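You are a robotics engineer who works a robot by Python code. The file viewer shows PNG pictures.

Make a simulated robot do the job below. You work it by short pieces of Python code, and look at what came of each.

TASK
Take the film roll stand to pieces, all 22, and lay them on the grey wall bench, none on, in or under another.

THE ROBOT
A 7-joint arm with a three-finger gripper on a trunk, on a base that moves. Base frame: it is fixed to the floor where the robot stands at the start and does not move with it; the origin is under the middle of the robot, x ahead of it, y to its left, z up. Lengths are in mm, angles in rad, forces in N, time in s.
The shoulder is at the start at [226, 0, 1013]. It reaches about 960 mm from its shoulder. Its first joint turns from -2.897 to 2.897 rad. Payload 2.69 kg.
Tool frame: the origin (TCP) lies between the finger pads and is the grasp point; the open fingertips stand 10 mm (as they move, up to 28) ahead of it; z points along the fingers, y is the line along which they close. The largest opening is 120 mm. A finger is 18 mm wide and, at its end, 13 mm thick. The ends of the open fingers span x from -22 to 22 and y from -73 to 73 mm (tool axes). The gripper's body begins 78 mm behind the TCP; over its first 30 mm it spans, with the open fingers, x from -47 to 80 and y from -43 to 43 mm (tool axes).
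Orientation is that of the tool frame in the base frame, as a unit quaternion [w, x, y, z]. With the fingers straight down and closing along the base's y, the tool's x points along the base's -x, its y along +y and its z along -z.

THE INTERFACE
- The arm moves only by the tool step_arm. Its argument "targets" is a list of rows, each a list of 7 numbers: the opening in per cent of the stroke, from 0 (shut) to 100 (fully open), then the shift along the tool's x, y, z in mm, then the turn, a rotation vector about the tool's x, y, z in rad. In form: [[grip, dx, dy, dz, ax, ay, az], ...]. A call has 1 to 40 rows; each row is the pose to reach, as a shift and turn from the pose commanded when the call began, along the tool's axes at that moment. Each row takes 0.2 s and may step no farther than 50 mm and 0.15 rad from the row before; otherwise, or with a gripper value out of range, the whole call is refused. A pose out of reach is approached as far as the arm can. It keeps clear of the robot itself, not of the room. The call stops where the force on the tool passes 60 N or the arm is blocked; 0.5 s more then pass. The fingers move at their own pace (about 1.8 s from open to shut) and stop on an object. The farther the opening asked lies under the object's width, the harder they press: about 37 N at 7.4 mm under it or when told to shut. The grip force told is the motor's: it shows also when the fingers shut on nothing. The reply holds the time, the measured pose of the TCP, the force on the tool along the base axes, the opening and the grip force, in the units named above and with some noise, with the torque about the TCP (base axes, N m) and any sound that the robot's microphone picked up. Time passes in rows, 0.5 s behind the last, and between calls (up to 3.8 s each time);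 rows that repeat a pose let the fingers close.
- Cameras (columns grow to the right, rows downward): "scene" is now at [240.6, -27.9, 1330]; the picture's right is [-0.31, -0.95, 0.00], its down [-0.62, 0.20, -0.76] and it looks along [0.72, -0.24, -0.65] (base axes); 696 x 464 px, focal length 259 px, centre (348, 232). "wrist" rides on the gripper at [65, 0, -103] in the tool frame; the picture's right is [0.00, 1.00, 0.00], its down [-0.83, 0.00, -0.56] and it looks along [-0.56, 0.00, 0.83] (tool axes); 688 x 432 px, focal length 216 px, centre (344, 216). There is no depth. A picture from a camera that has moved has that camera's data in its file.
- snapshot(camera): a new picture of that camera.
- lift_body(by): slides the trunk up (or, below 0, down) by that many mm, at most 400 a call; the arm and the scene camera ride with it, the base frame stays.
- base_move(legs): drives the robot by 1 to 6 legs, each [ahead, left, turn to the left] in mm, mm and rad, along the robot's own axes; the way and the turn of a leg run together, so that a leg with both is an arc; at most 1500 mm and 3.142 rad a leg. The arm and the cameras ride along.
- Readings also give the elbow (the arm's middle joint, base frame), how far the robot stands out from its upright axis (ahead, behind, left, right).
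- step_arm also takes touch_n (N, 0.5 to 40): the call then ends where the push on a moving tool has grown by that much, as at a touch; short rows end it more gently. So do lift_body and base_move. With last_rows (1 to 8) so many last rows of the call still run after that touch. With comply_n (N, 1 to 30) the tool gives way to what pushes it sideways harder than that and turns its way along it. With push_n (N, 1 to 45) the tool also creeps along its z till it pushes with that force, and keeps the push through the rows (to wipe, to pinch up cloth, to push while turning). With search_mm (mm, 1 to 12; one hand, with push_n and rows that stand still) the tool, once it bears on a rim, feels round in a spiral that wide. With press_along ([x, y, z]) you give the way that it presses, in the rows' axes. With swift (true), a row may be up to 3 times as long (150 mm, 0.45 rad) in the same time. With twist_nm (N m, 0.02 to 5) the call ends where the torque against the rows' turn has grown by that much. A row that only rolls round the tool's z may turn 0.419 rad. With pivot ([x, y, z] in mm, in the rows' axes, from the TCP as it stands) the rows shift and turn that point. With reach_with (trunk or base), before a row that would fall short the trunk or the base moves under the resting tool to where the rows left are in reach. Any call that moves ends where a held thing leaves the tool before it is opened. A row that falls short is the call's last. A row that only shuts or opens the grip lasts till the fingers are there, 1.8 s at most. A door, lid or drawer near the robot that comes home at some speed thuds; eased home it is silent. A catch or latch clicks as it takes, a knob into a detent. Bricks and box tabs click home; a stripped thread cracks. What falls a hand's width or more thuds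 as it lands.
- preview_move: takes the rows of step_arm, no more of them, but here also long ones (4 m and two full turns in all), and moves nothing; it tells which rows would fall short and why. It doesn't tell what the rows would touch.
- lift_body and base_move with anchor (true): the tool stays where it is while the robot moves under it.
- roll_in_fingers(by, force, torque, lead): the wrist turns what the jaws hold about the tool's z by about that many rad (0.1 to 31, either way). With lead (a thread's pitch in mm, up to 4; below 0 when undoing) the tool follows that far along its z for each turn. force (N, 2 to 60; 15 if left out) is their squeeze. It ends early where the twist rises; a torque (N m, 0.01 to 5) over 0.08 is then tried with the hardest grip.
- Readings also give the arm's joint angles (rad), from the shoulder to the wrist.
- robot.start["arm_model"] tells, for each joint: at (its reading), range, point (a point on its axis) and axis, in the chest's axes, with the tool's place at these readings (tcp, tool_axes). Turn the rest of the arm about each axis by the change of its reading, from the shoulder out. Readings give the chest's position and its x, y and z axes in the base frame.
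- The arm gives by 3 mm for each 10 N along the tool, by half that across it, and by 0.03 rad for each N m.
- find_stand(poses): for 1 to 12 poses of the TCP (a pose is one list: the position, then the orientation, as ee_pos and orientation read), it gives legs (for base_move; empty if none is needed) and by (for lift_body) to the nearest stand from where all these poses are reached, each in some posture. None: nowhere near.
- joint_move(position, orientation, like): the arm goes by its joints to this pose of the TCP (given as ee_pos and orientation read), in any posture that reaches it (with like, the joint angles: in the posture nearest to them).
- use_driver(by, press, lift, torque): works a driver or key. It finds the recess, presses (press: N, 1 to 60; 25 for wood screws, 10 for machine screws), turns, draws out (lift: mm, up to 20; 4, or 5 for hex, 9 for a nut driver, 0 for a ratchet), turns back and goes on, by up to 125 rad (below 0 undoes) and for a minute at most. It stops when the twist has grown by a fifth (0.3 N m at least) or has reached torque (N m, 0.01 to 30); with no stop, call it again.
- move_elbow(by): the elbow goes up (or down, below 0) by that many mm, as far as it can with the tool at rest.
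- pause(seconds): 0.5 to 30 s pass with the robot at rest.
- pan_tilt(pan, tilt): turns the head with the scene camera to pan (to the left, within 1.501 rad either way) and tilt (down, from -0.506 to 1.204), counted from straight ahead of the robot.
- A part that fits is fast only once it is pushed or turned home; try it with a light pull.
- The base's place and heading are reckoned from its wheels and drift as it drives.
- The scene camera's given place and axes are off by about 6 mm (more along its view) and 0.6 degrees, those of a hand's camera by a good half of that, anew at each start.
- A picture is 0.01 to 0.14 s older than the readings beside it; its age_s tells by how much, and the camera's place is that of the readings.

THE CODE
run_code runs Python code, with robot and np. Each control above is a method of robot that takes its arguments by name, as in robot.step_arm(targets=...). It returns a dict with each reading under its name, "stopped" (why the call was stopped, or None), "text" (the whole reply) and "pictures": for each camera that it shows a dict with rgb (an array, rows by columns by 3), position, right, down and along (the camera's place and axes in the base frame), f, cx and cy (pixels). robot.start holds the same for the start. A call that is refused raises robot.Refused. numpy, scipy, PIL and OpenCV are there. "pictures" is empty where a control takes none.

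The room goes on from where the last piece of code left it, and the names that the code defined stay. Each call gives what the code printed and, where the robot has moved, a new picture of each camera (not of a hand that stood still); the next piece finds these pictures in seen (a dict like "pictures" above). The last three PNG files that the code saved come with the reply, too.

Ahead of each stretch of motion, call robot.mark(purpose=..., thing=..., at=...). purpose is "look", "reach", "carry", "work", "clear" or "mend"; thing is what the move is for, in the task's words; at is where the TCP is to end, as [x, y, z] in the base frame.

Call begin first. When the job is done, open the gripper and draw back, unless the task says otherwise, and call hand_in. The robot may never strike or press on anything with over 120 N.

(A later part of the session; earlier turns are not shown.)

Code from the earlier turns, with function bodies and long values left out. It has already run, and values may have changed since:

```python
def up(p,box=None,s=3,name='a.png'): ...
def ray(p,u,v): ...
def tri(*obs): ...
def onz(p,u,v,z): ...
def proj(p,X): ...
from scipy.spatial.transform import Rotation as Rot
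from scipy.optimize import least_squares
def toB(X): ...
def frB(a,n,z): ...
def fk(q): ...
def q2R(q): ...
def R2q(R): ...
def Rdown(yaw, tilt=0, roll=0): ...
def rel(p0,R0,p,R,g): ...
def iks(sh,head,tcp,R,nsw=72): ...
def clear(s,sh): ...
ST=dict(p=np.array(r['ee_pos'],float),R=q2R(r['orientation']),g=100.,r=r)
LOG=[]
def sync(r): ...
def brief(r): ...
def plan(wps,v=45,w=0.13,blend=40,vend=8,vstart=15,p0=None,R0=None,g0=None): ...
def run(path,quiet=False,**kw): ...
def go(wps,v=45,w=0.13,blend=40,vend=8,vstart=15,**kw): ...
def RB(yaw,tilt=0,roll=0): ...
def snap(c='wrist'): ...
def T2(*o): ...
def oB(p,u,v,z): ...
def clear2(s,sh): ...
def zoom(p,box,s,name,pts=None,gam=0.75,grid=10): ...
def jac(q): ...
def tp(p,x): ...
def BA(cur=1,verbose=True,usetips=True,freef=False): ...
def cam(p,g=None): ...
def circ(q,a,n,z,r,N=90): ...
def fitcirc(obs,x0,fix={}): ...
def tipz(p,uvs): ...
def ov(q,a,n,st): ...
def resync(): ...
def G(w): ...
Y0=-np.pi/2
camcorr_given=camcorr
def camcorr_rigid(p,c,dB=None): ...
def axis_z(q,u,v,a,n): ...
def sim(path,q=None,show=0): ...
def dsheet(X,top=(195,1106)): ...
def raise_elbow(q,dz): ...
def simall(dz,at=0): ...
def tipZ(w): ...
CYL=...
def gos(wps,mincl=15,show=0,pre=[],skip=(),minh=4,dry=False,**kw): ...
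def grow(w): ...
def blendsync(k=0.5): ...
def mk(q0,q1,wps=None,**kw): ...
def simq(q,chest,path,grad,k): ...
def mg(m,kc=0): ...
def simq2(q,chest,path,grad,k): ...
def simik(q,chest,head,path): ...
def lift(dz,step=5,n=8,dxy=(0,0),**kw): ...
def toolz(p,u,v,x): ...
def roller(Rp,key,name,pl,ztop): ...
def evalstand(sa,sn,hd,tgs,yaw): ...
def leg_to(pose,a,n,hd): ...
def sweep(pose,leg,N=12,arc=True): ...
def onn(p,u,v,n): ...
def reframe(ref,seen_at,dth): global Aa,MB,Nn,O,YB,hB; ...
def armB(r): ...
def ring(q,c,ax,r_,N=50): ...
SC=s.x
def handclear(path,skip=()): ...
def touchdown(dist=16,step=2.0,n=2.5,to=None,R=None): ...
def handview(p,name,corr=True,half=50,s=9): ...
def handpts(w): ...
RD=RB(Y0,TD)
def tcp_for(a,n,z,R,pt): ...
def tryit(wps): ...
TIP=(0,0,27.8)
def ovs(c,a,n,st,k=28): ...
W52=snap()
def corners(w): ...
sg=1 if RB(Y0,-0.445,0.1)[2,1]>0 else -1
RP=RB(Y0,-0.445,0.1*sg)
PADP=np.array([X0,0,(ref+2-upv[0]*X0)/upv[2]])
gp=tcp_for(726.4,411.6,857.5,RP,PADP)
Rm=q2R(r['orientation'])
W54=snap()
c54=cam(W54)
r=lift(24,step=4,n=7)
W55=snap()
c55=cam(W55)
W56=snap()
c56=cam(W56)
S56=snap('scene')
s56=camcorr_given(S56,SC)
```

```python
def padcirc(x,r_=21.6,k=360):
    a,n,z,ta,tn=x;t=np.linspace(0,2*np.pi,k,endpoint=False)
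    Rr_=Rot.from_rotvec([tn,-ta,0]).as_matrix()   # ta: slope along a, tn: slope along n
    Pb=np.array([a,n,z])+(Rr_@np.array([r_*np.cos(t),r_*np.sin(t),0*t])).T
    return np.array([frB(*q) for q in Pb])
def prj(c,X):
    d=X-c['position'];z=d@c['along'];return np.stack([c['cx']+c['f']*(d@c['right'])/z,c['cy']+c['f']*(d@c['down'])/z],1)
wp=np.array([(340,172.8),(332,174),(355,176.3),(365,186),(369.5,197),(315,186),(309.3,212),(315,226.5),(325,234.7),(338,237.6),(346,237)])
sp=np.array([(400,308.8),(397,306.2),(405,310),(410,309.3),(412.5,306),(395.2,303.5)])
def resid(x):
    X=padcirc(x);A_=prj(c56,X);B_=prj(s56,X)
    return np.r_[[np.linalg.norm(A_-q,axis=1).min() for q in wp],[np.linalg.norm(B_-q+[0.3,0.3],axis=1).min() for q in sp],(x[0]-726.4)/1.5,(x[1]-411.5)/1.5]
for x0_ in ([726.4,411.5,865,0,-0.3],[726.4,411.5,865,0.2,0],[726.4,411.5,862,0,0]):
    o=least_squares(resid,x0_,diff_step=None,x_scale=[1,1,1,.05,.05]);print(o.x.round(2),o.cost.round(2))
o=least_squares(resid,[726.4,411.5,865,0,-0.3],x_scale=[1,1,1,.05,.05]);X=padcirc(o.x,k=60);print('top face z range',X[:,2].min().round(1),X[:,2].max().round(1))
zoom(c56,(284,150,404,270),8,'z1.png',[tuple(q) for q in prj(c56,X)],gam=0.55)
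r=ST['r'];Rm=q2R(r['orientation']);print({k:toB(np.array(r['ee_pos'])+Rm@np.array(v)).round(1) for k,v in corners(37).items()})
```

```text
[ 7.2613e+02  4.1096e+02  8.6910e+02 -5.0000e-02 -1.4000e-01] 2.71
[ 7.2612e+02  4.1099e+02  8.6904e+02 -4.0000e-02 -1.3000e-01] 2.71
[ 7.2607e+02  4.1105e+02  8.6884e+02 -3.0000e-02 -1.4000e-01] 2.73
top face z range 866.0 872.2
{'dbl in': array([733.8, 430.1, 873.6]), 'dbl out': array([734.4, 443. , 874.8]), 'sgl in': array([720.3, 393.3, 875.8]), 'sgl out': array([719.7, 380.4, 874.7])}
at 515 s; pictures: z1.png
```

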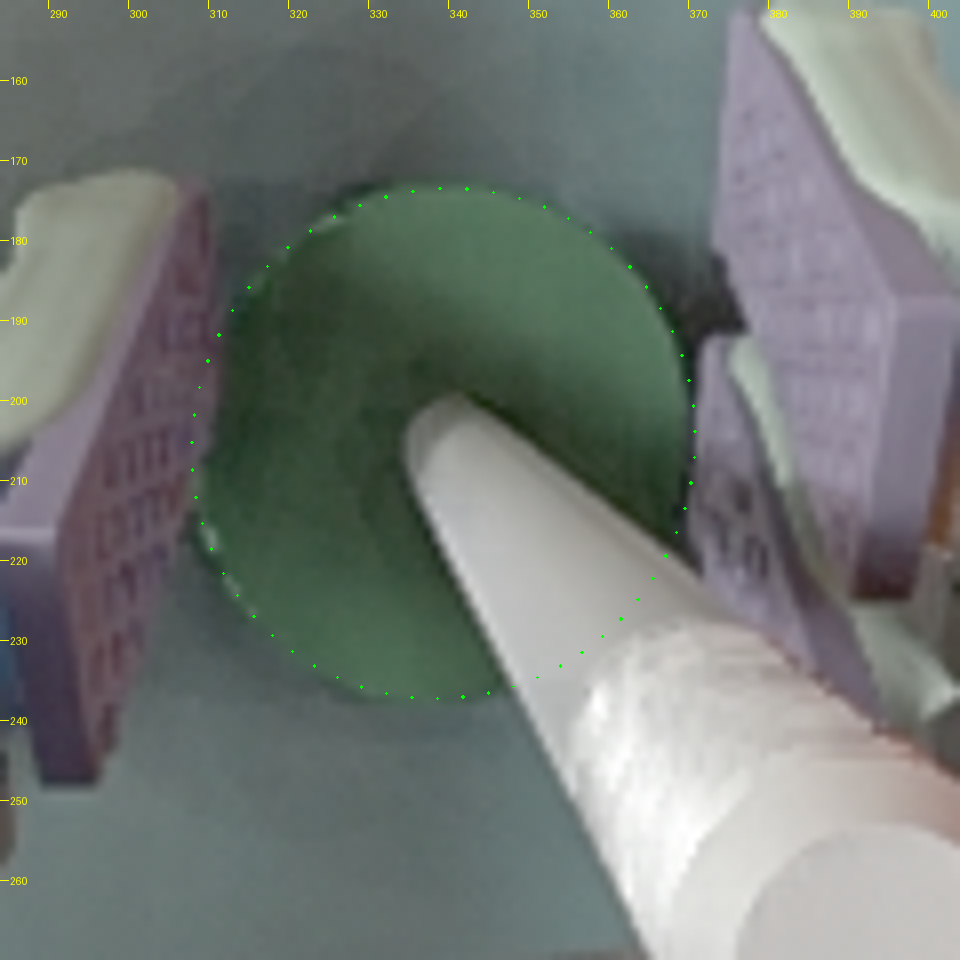

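```python
robot.mark(purpose='mend',thing='right green pad',at=ST['p'].tolist())
ST['hold']=0
r=run(grow(53))
W57=snap();c57=cam(W57);S57=snap('scene');s57=camcorr_given(S57,SC)
zoom(c57,(284,150,404,270),8,'z1.png',ovs(c57,726.4,411.5,[(855.4,21.6),(867,21.6)],50),gam=0.55)
zoom(S57,(378,280,428,330),18,'z2.png',ovs(s57,727.5,411,[(854,21.6)]),grid=5,gam=0.55)
```

```text
t 515.3 B [724.8 408.9 906.2] z-axis [ 0.248  0.359 -0.9  ] yaw -1.574 F [0.2, 0.5, 1.0] T [0.01, -0.01, 0.01] w 53.3 gf 0.1 elb [1183.2  420.  1067.3] q [1.67, 1.63, -1.323, 2.416, -1.539, 1.278, 0.244] trunk 0.0  
   > mean force: [0.09, 0.37, 0.21]
   > joints allow a turn about the tool's z of: [2.793, -3.142]
   err [0. 0. 0.] [0. 0. 0.]
at 515 s; pictures: scene, wrist, z1.png, z2.png
```

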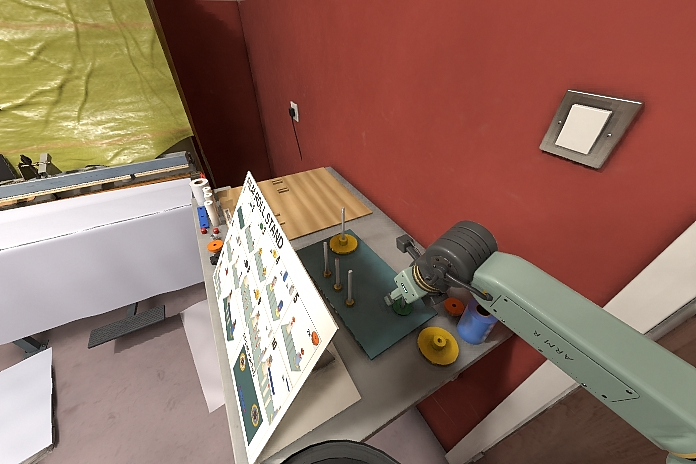

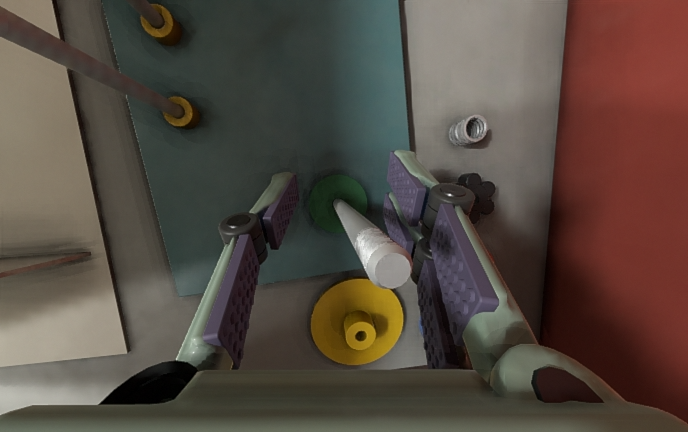

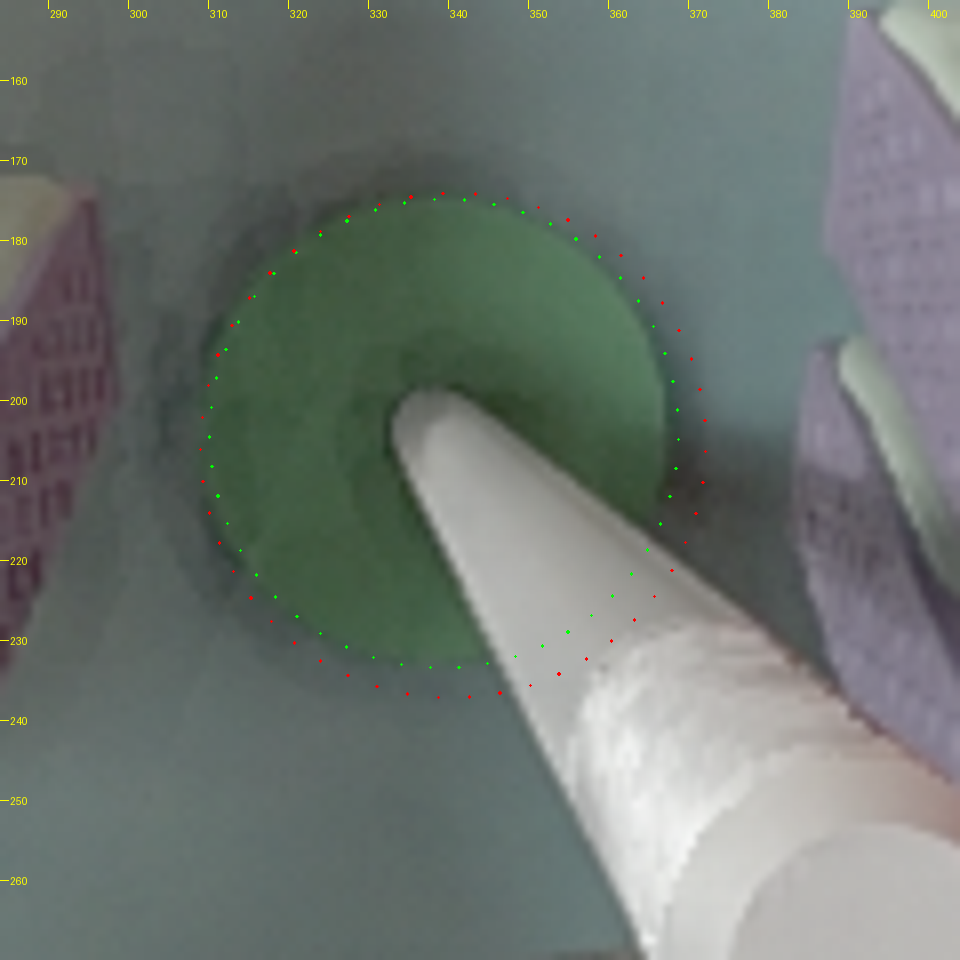

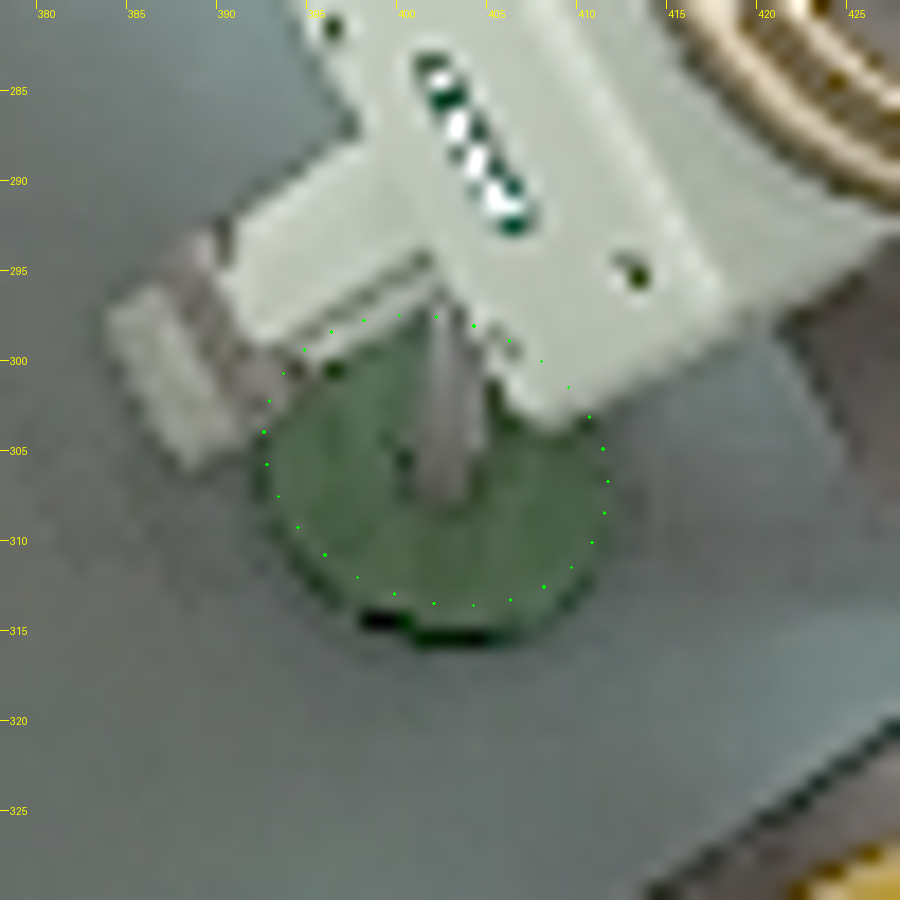

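```python
def intool(W,u,v,z):
    c=cam(W);d=c['along']+c['right']*(u-c['cx'])/c['f']+c['down']*(v-c['cy'])/c['f']
    o=W['R'].T@(c['position']-W['tcp']);d=W['R'].T@d;return (o+d*(z-o[2])/d[2]).round(1)
zoom(W52,(290,140,400,250),9,'z1.png',gam=0.55,grid=5)
zoom(W57,(365,140,425,250),9,'z2.png',gam=0.5,grid=5)
for uv in [(295.5,172.5),(298.5,200),(390,150.5),(387,181),(385.5,193.5),(383,217)]: print(uv,intool(W57,*uv,26.6))
for W_,uv in ((W54,(340,208.8)),):
    print('pad top centre',intool(W_,*uv,23.8))
```

```text
(295.5, 172.5) [  9.7 -26.9  26.6]
(298.5, 200) [ -8.5 -27.4  26.6]
(390, 150.5) [22.3 26.4 26.6]
(387, 181) [ 4.2 26.7 26.6]
(385.5, 193.5) [-4.2 26.6 26.6]
(383, 217) [-21.6  26.8  26.6]
pad top centre [-13.4  -1.4  23.8]
at 515 s; pictures: z1.png, z2.png
```

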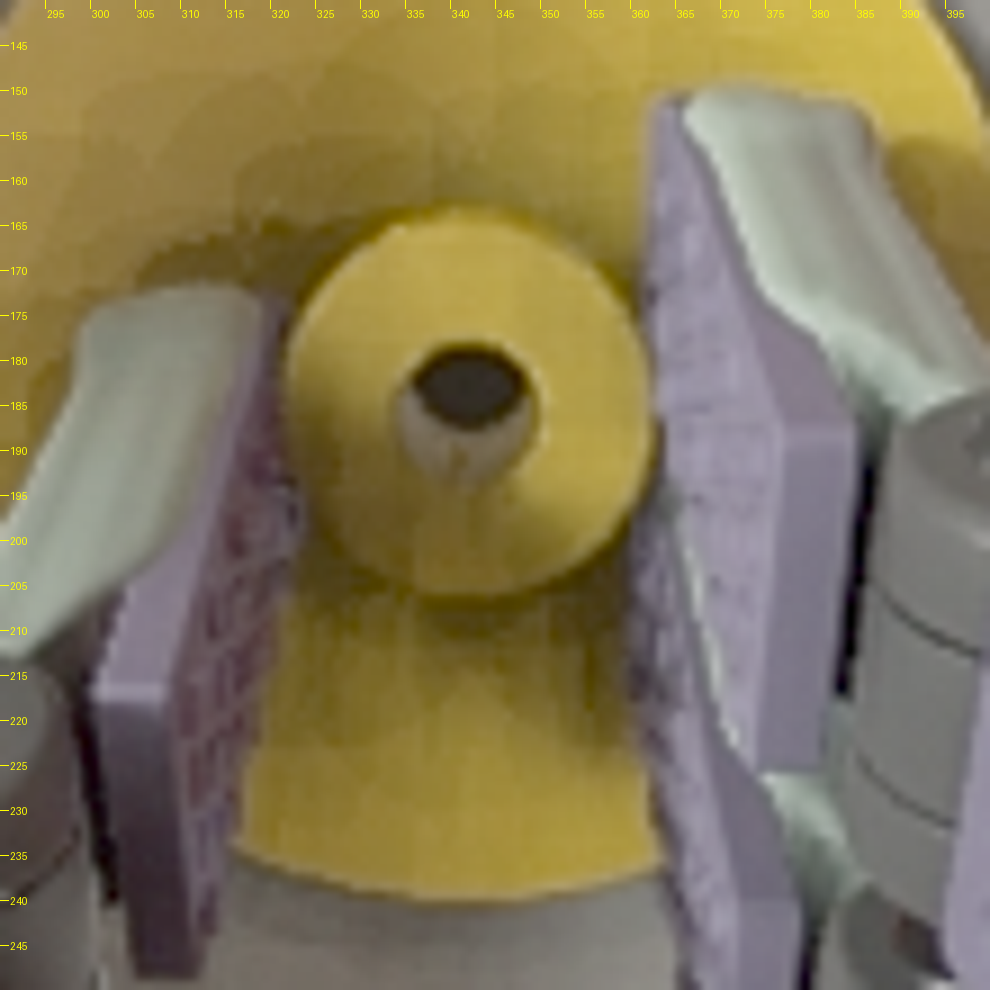

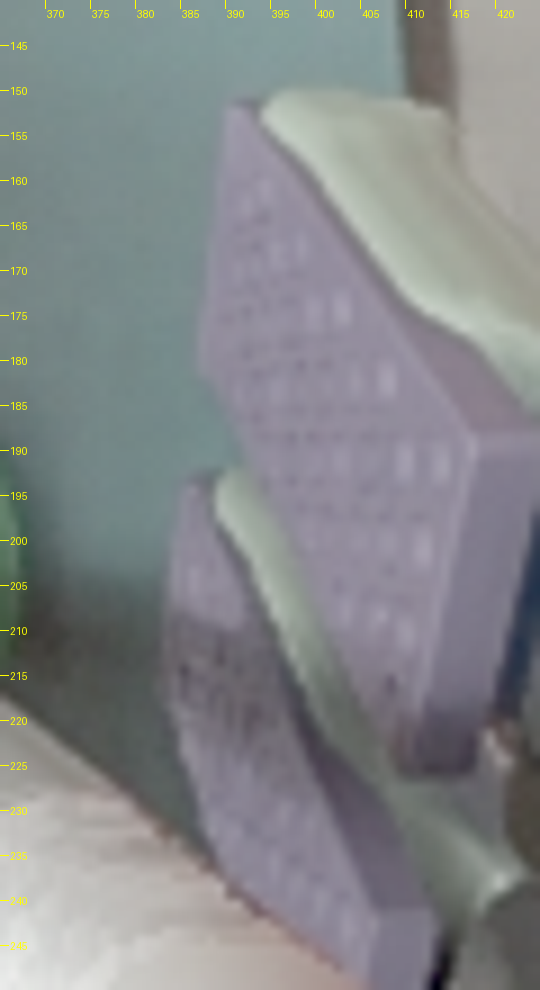

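```python
RP=RB(Y0,-0.47,0.11*sg);upv=RP[2];ref=upv@np.array(corners(41.5)['dbl in']);print(upv.round(3))
for w in (52,41.5): print(w,{k:round(float(upv@np.array(v)-ref),2) for k,v in corners(w).items()})
X0=-19.0;PADP=np.array([X0,-0.8,(ref+2-upv[0]*X0+upv[1]*0.8)/upv[2]]);print(PADP,(PADP+upv*128).round(1))
gp=tcp_for(726.0,411.0,857.5,RP,PADP)
robot.mark(purpose='mend',thing='right green pad',at=(gp-[0,0,4]).tolist())
r=gos([(tcp_for(726.0,411.0,868,RP,PADP),RP,None),(gp,RP,None)],blend=5,v=7,vend=4,vstart=6,skip=('rodR',),touch_n=4)
if not r['stopped']: r=touchdown(10,step=1.0,n=2.0)
def report(w):
    r=ST['r'];Rm=q2R(r['orientation']);print('pad point',toB(np.array(r['ee_pos'])+Rm@PADP).round(1),{k:round(float((np.array(r['ee_pos'])+Rm@np.array(v))[2]),1) for k,v in corners(w).items()})
report(53)
W58=snap();c58=cam(W58)
top=PADP+2*upv
want=[tuple(q) for q in prj(c58,np.array([W58['tcp']+W58['R']@top+21.6*np.array([np.cos(t),np.sin(t),0]) for t in np.linspace(0,6.283,50)]))]
zoom(c58,(284,150,404,270),8,'z1.png',want,gam=0.55)
```

```text
[ 0.453  0.098 -0.886]
52 {'dbl in': 1.13, 'dbl out': 2.4, 'sgl in': 1.92, 'sgl out': 0.65}
41.5 {'dbl in': 0.0, 'dbl out': 1.27, 'sgl in': 1.83, 'sgl out': 0.55}
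[-19.          -0.8         24.26617796] [ 39.   11.7 -89.2]
rows 3 min arm clearance 96 end 96 ik err 0.0 pred elbow [1183.   422.1 1053. ] {}
t 516.6 B [721.2 410.4 885.7] z-axis [ 0.267  0.381 -0.885] yaw -1.57 F [0.5, -0.2, -0.5] T [0.01, 0.02, 0.01] w 53.3 gf 0.1 elb [1183.6  418.9 1052.6] q [1.681, 1.595, -1.382, 2.436, -1.623, 1.236, 0.253] trunk 0.0  
   > joints allow a turn about the tool's z of: [2.793, -3.142]
   err [ 0.8 -1.6 -2. ] [-0.0013  0.0015 -0.0008]
t 518.5 B [722.  409.8 882.9] z-axis [ 0.266  0.382 -0.885] yaw -1.57 F [-0.5, 0.2, 0.7] T [-0.02, -0.01, -0.03] w 53.3 gf 0.1 elb [1185.9  420.  1049.6] q [1.679, 1.592, -1.395, 2.44, -1.635, 1.232, 0.257] trunk 0.0 STOP stopped in row 7: the force on the tool changed by as much as was asked; the commanded pose now lies on the row's line, as far along as the tool got
   > joints allow a turn about the tool's z of: [2.793, -3.142]
   > stopped in row 7: the force on the tool changed by as much as was asked; the commanded pose now lies on the row's line, as far along as the tool got
pad point [727.9 411.7 852.7] {'dbl in': 852.0, 'dbl out': 853.2, 'sgl in': 852.7, 'sgl out': 851.4}
at 518 s; pictures: scene, wrist, z1.png
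```

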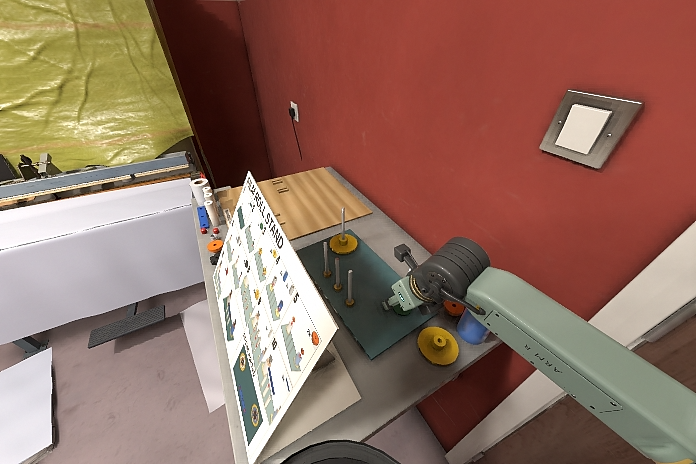

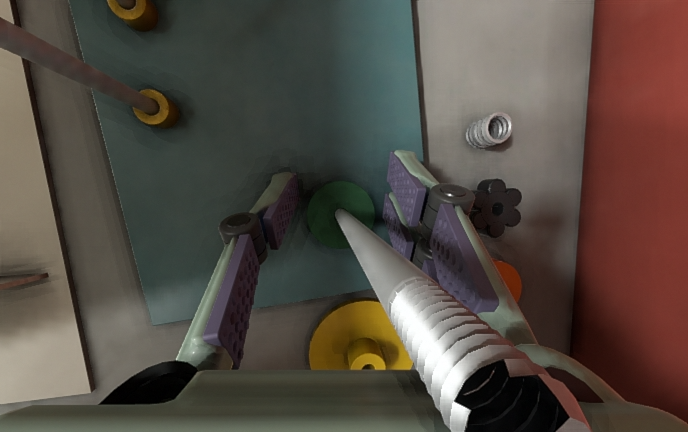

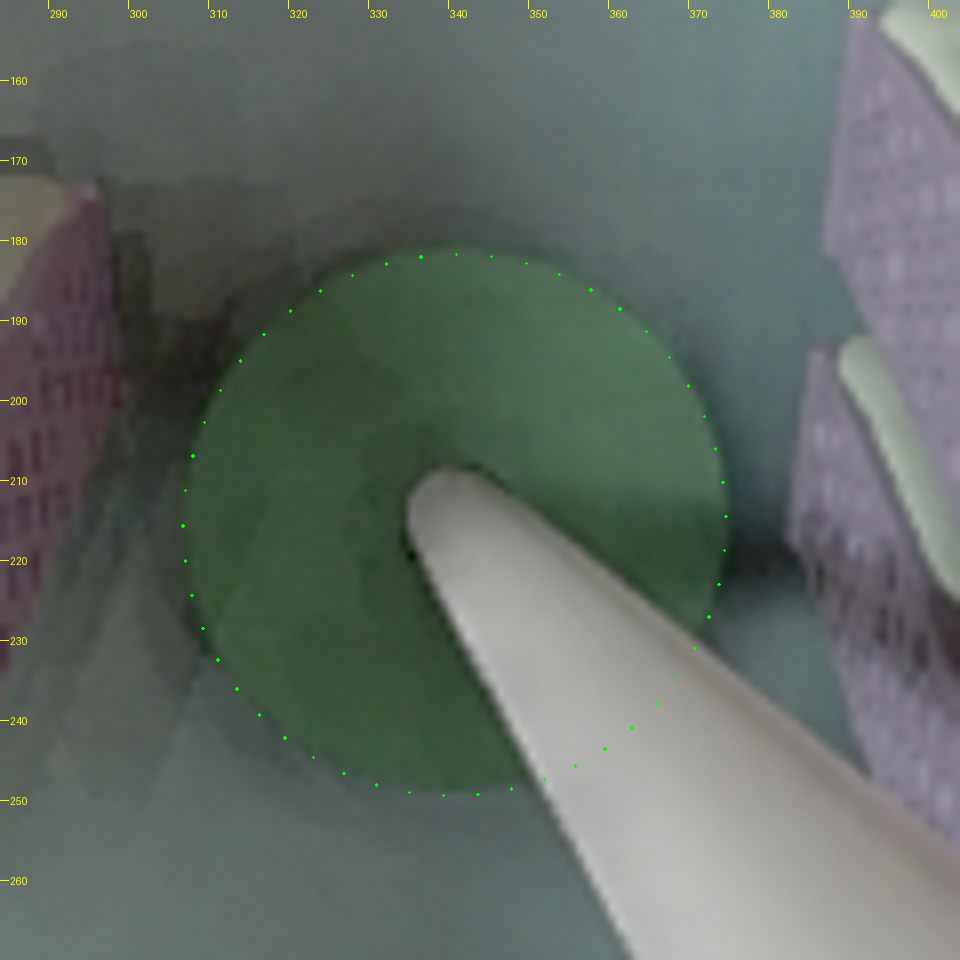

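```python
r=run(grow(32));ST['hold']=42
zg=ST['p'][2];W59=snap();c59=cam(W59)
def wantc(W):
    c=cam(W);top=PADP+2*upv
    return [tuple(q) for q in prj(c,np.array([W['tcp']+W['R']@top+21.6*np.array([np.cos(t),np.sin(t),0]) for t in np.linspace(0,6.283,50)]))]
zoom(c59,(284,150,404,270),7,'z1.png',wantc(W59),gam=0.55)
if r['gripper_force']>15:
    robot.mark(purpose='carry',thing='right green pad',at=tcp_for(630,510,843,RP,PADP).tolist())
    r=lift(15,step=2.5,n=6)
    W60=snap();c60=cam(W60)
    zoom(c60,(284,150,404,270),7,'z2.png',wantc(W60),gam=0.55)
```

```text
t 519.6 B [720.9 410.2 882.9] z-axis [ 0.27   0.379 -0.885] yaw -1.567 F [0.7, -0.1, 3.3] T [-0.05, -0.06, 0.03] w 39.8 gf 35.2 elb [1184.5  421.4 1049.5] q [1.677, 1.595, -1.395, 2.438, -1.639, 1.232, 0.258] trunk 0.0  
   > mean force: [0.93, -0.76, 2.09]
   > joints allow a turn about the tool's z of: [2.793, -3.142]
   err [ 0.7 -1.3  0. ] [-0.0051  0.0008 -0.0035]
t 521.1 B [720.1 408.5 898. ] z-axis [ 0.273  0.379 -0.884] yaw -1.57 F [1.1, -0.2, 0.1] T [-0.01, -0.05, 0.01] w 39.8 gf 35.5 elb [1184.   421.7 1059.7] q [1.674, 1.613, -1.349, 2.431, -1.592, 1.248, 0.257] trunk 0.0  
   > joints allow a turn about the tool's z of: [2.618, -3.142]
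   err [-0.6  0.1  0.1] [-0.0071  0.0028 -0.0005]
at 521 s; pictures: scene, wrist, z1.png, z2.png
```

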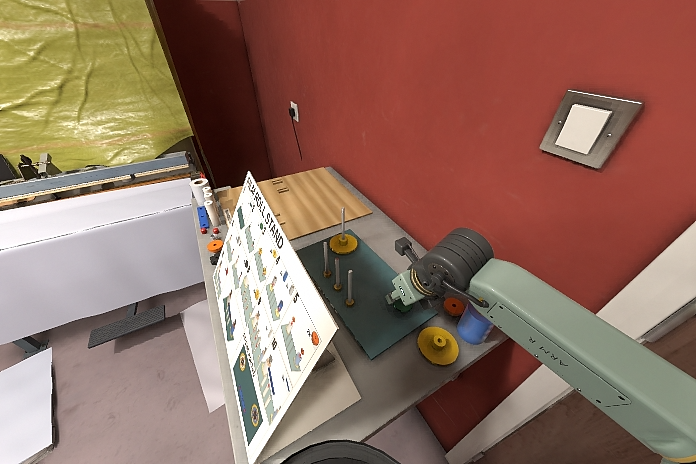

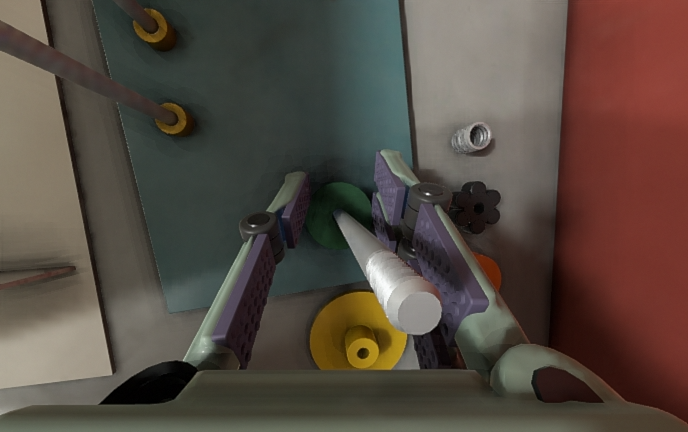

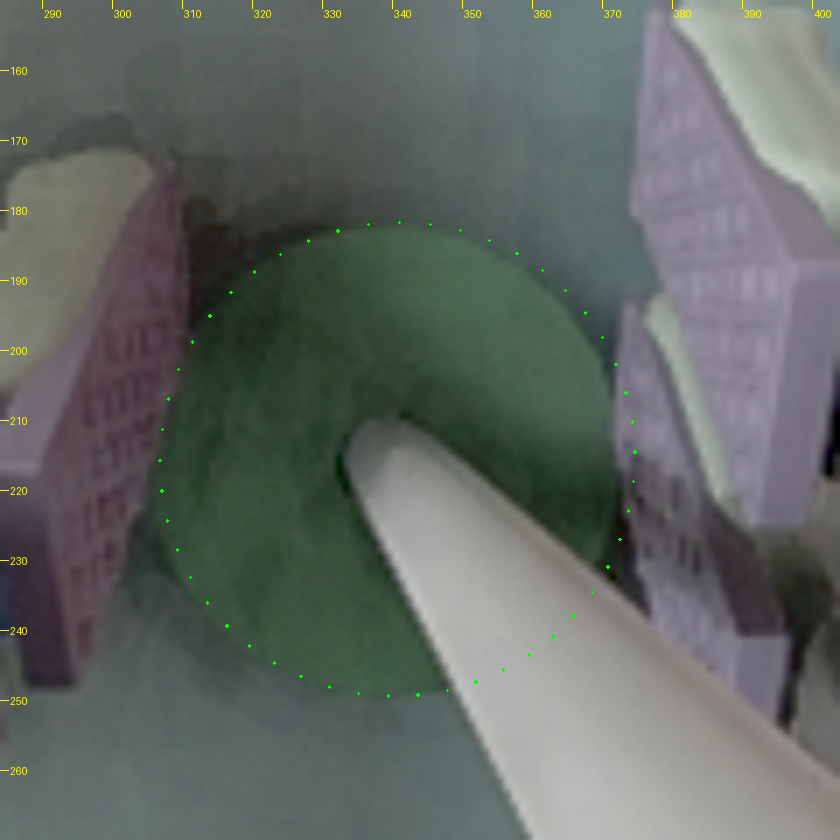

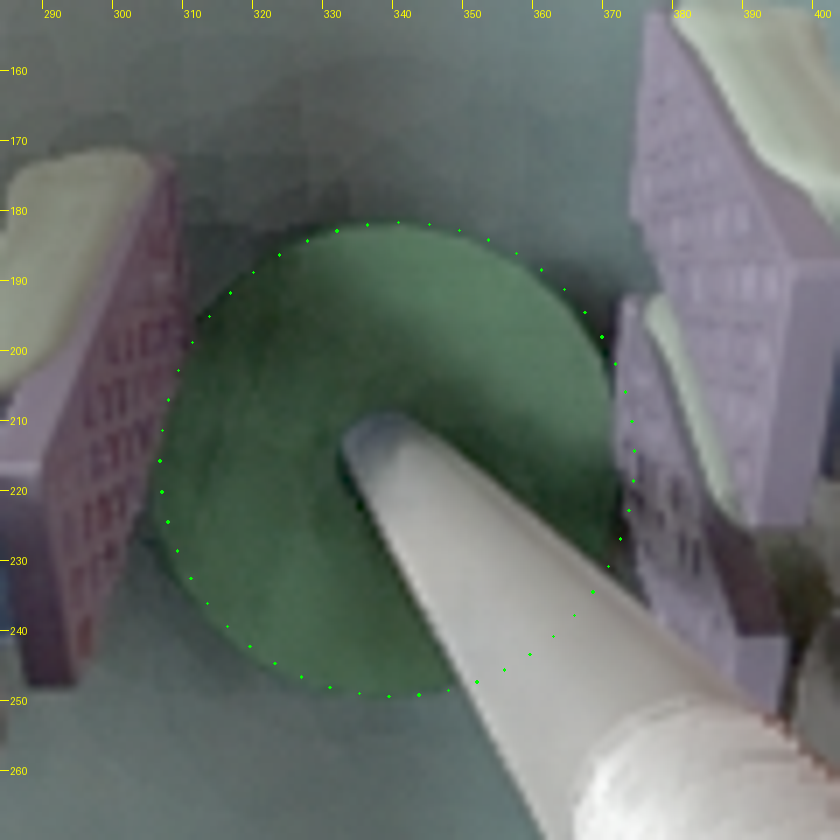

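```python
r=lift(124,step=4,n=7,dxy=(0,0.3))
if not r['stopped'] and r['gripper_force']>15:
    p=ST['p'].copy();dst=tcp_for(628,507,853,RP,PADP)
    r=gos([(p+[0,0,8],None,None),(tcp_for(628,507,1000,RP,PADP),None,None),(dst,None,None)],blend=[8,55,0],v=[18,32,28],vend=6)
W61=snap();c61=cam(W61)
zoom(c61,(284,150,404,270),7,'z2.png',wantc(W61),gam=0.55)
```

```text
t 527.8 B [ 721.4  409.3 1021.9] z-axis [ 0.268  0.379 -0.886] yaw -1.569 F [-0.3, -0.2, -0.1] T [0.01, 0.05, -0.03] w 39.8 gf 34.8 elb [1169.9  419.9 1121.8] q [1.637, 1.752, -1.035, 2.279, -1.272, 1.396, 0.211] trunk 0.0  
   > joints allow a turn about the tool's z of: [1.571, -3.316]
   err [-0.6 -1.3  0. ] [-0.0029  0.0005 -0.0013]
rows 11 min arm clearance 58 end 58 ik err 0.0 pred elbow [1087.8  464.9 1058. ] {'rodR': 27}
t 530.4 B [623.3 504.9 884. ] z-axis [ 0.267  0.381 -0.885] yaw -1.57 F [-0.3, 0.3, 0.6] T [0.0, 0.01, -0.02] w 39.8 gf 35.2 elb [1087.8  469.1 1064.3] q [1.389, 1.63, -1.461, 2.005, -1.621, 1.185, 0.108] trunk 0.0  
   > joints allow a turn about the tool's z of: [2.967, -2.967]
   err [-0.7 -1.1  0.8] [-0.0013  0.0015 -0.0008]
at 530 s; pictures: scene, wrist, z2.png
```

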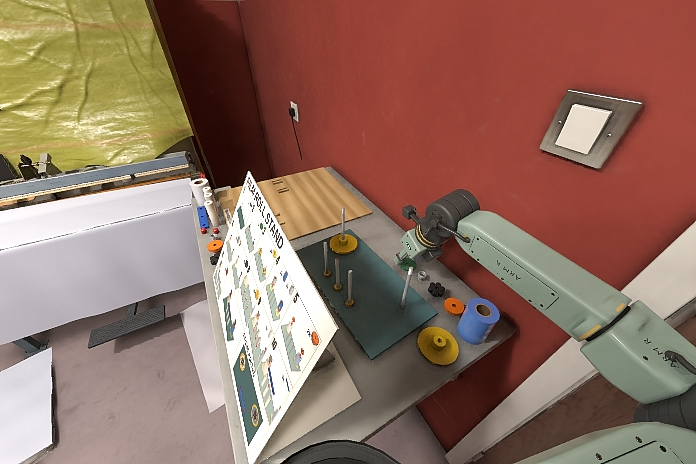

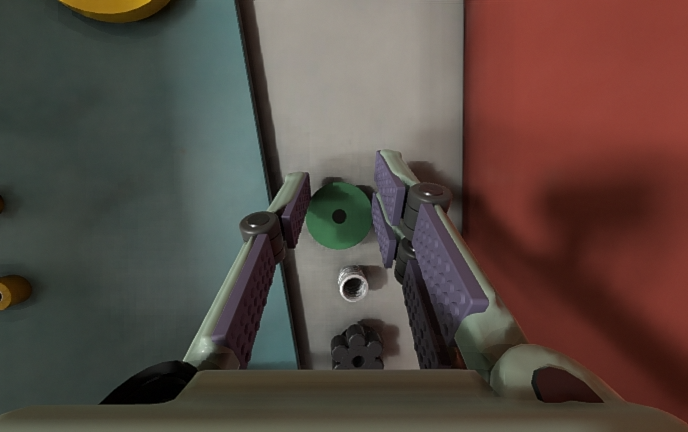

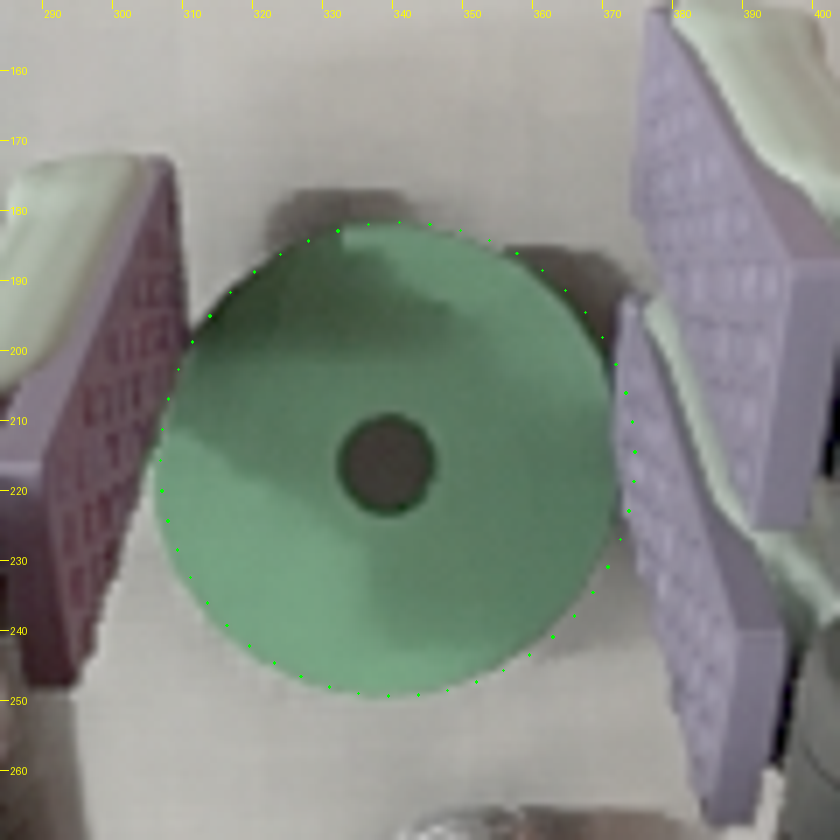

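```python
r=touchdown(18,step=2,n=2.5)
report(40)
assert r['stopped'] and r['ee_pos'][2]<876.5
p=ST['p'].copy()
robot.mark(purpose='clear',thing='right green pad',at=(p+[0,0,40]).tolist())
ST['hold']=0
run(grow(49))
CYL['greenR']=(628,507,22,845);CYL['discL']=(480.2,391,40,860);CYL['bossL']=(480.2,391,12,874)
hv=tcp_for(480.2,391,1003,RD,TIP);pre=tcp_for(480.2,391,890,RD,TIP)
robot.mark(purpose='reach',thing='left yellow disc',at=pre.tolist())
gos([(p+[0,0,50],None,None),(tcp_for(530,420,1005,RD,TIP),RD,G(42)),(hv,None,None),(pre,None,G(40))],blend=[25,35,22,0],v=[25,45,35,30],vend=6,skip=('greenR',))
blendsync()
W62=snap();c62=cam(W62)
zoom(c62,(264,100,424,300),5,'z1.png',ovs(c62,480.2,391,[(860,40),(873,12.2),(979,3.3)],50))
```

```text
t 532.4 B [621.4 506.7 872.9] z-axis [ 0.268  0.379 -0.886] yaw -1.569 F [-0.2, 0.7, 0.6] T [-0.02, 0.0, 0.01] w 39.8 gf 35.2 elb [1090.7  464.5 1054.2] q [1.389, 1.618, -1.482, 2.007, -1.642, 1.171, 0.112] trunk 0.0 STOP stopped in row 8: the force on the tool changed by as much as was asked; the commanded pose now lies on the row's line, as far along as the tool got
   > joints allow a turn about the tool's z of: [2.967, -2.967]
   > stopped in row 8: the force on the tool changed by as much as was asked; the commanded pose now lies on the row's line, as far along as the tool got
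pad point [627.4 508.6 842.7] {'dbl in': 840.6, 'dbl out': 841.9, 'sgl in': 842.5, 'sgl out': 841.2}
t 533.0 B [621.5 506.7 872.8] z-axis [ 0.267  0.381 -0.885] yaw -1.57 F [0.0, -0.1, -0.9] T [-0.01, -0.01, -0.03] w 49.3 gf 0.0 elb [1090.7  464.5 1054.2] q [1.389, 1.618, -1.482, 2.009, -1.642, 1.171, 0.112] trunk 0.0  
   > mean force: [0.08, 0.09, 0.22]
   > joints allow a turn about the tool's z of: [2.967, -2.967]
   err [ 1.6 -0.1 -0.1] [-0.0013  0.0015 -0.0008]
rows 13 min arm clearance 55 end 60 ik err 0.0 pred elbow [ 911.7  462.4 1116.6] {'rodL': 15, 'discL': 23, 'bossL': 16}
t 536.1 B [488.7 390.8 918.1] z-axis [ 0.111  0.275 -0.955] yaw -1.571 F [0.4, 0.2, 0.1] T [-0.03, -0.02, -0.01] w 40.6 gf 0.1 elb [ 912.9  461.9 1117.4] q [0.89, 1.798, -1.491, 1.737, -1.426, 1.325, 0.305] trunk 0.0  
   > joints allow a turn about the tool's z of: [2.793, -3.316]
   err [-0.3 -0.2  1.5] [-0.0044  0.0012  0.0004]
at 536 s; pictures: scene, wrist, z1.png
```

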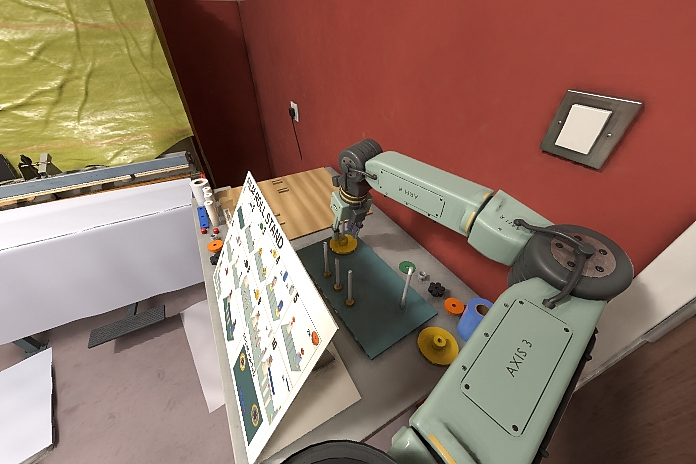

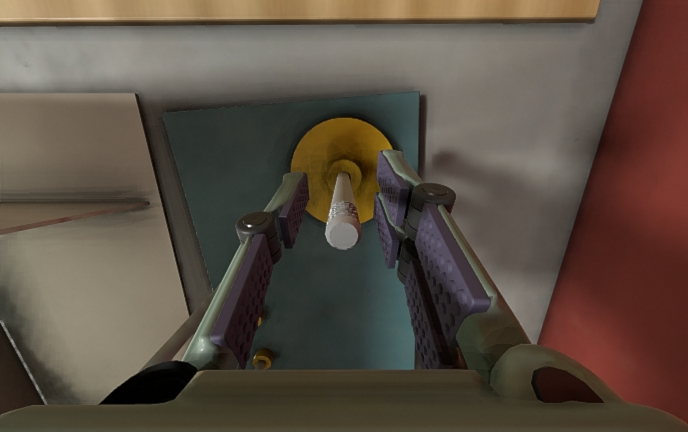

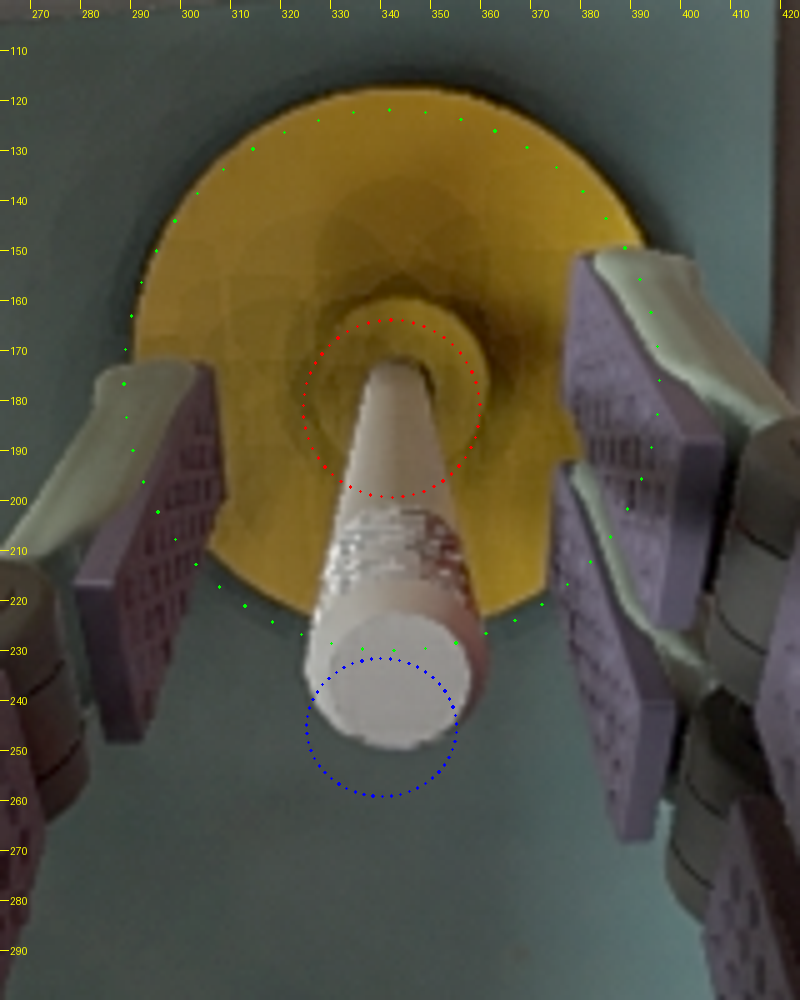

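```python
print('board edge',oB(c62,480,21,846),oB(c62,595,20,846),'plate corner',oB(c62,420,92,851))
SL2=(477.4,392.0)
gp=tcp_for(SL2[0],SL2[1],871,RD,TIP)
robot.mark(purpose='reach',thing='left yellow disc',at=(gp-[0,0,4]).tolist())
r=gos([(gp,RD,G(34))],v=12,vend=5,skip=('discL','rodL','bossL'),touch_n=5)
if not r['stopped']: r=touchdown(10,step=1.25,n=2.0)
tz=(np.array(r['ee_pos'])+q2R(r['orientation'])@np.array(TIP))[2];print('tip z',tz)
W63=snap();c63=cam(W63)
zoom(c63,(264,100,424,300),4,'z1.png',ovs(c63,*SL2,[(860,40),(873,12.2)],50))
assert 864<tz<869
ST['p']=ST['p']+np.array([0,0,0.3])
r=run(grow(16.5));ST['hold']=25
```

```text
board edge [375.9 484.7 846. ] [375.7 562.3 846. ] plate corner [419.7 446.5 851. ]
rows 2 min arm clearance 59 end 59 ik err 0.0 pred elbow [ 909.6  463.3 1110.3] {}
t 537.3 B [486.8 393.5 898.3] z-axis [ 0.11   0.274 -0.955] yaw -1.571 F [-0.5, -0.6, 0.2] T [0.0, 0.01, -0.01] w 34.1 gf 0.1 elb [ 910.3  463.8 1109.2] q [0.885, 1.773, -1.522, 1.74, -1.456, 1.299, 0.309] trunk 0.0  
   > joints allow a turn about the tool's z of: [2.793, -3.316]
   err [ 1.  -1.7  0.7] [-0.0032 -0.0004  0.0005]
t 539.1 B [485.3 392.4 892.8] z-axis [ 0.111  0.275 -0.955] yaw -1.571 F [0.4, -0.1, 0.5] T [0.01, 0.04, 0.02] w 34.1 gf 0.1 elb [ 909.6  465.  1108.3] q [0.881, 1.768, -1.529, 1.74, -1.463, 1.293, 0.312] trunk 0.0 STOP stopped in row 6: the force on the tool changed by as much as was asked; the commanded pose now lies on the row's line, as far along as the tool got
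   > joints allow a turn about the tool's z of: [2.793, -3.316]
   > stopped in row 6: the force on the tool changed by as much as was asked; the commanded pose now lies on the row's line, as far along as the tool got
tip z 866.2521114616487
t 540.4 B [485.4 392.3 892.8] z-axis [ 0.106  0.276 -0.955] yaw -1.575 F [-0.2, -0.8, 0.6] T [-0.01, 0.02, 0.02] w 23.4 gf 28.3 elb [ 910.9  462.7 1110.2] q [0.883, 1.766, -1.527, 1.74, -1.459, 1.292, 0.311] trunk 0.0  
   > mean force: [0.0, 0.04, -0.16]
   > joints allow a turn about the tool's z of: [2.793, -3.316]
   err [ 0.4  0.1 -0.3] [0.0007 0.0001 0.004 ]
at 540 s; pictures: scene, wrist, z1.png
```

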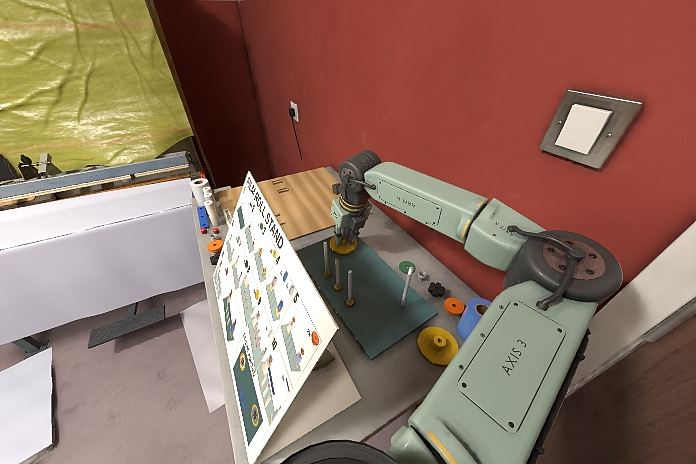

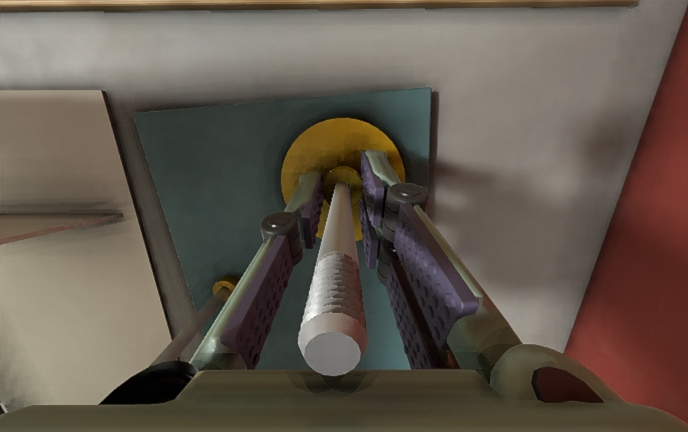

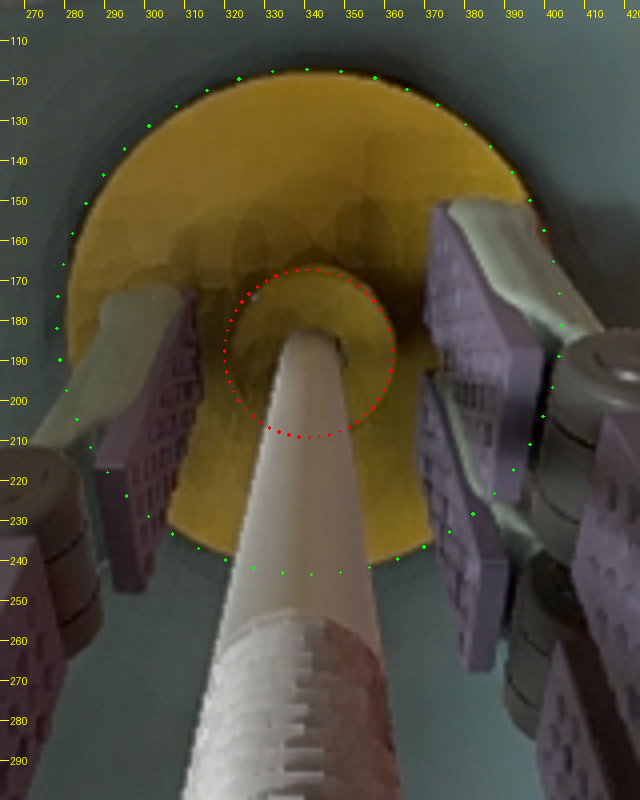

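```python
zg=ST['p'][2]
robot.mark(purpose='carry',thing='left yellow disc',at=tcp_for(431,502,852,RD,TIP).tolist())
r=lift(137,step=5,n=9)
if not r['stopped'] and r['gripper_force']>15:
    p=ST['p'].copy();dst=tcp_for(431,502,863,RD,TIP)
    CYL.pop('discL');CYL.pop('bossL')
    gos([(p+[0,0,8],None,None),(tcp_for(431,502,1008,RD,TIP),None,None),(dst,None,None)],blend=[8,45,0],v=[20,35,30],vend=6)
W64=snap();c64=cam(W64)
```

```text
t 546.3 B [ 487.2  393.6 1030.8] z-axis [ 0.106  0.276 -0.955] yaw -1.57 F [-0.6, 0.4, 0.0] T [-0.02, 0.02, 0.02] w 23.4 gf 22.8 elb [ 901.5  446.2 1169.6] q [0.859, 1.929, -1.349, 1.585, -1.271, 1.482, 0.236] trunk 0.0  
   > joints allow a turn about the tool's z of: [2.793, -3.142]
   err [ 0.9 -2.1  0.7] [ 0.0014  0.     -0.0004]
rows 10 min arm clearance 67 end 67 ik err 0.0 pred elbow [ 866.2  455.2 1084.5] {'rodL': 29}
t 548.7 B [439.4 503.7 890.7] z-axis [ 0.106  0.279 -0.954] yaw -1.572 F [-0.1, 0.4, -0.4] T [0.0, 0.05, 0.0] w 23.4 gf 22.1 elb [ 866.5  457.1 1087.2] q [0.761, 1.709, -1.543, 1.285, -1.433, 1.335, -0.035] trunk 0.0  
   > joints allow a turn about the tool's z of: [3.316, -2.967]
   err [ 1.5 -0.7  1.1] [0.0017 0.003  0.0013]
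at 549 s; pictures: scene, wrist
```

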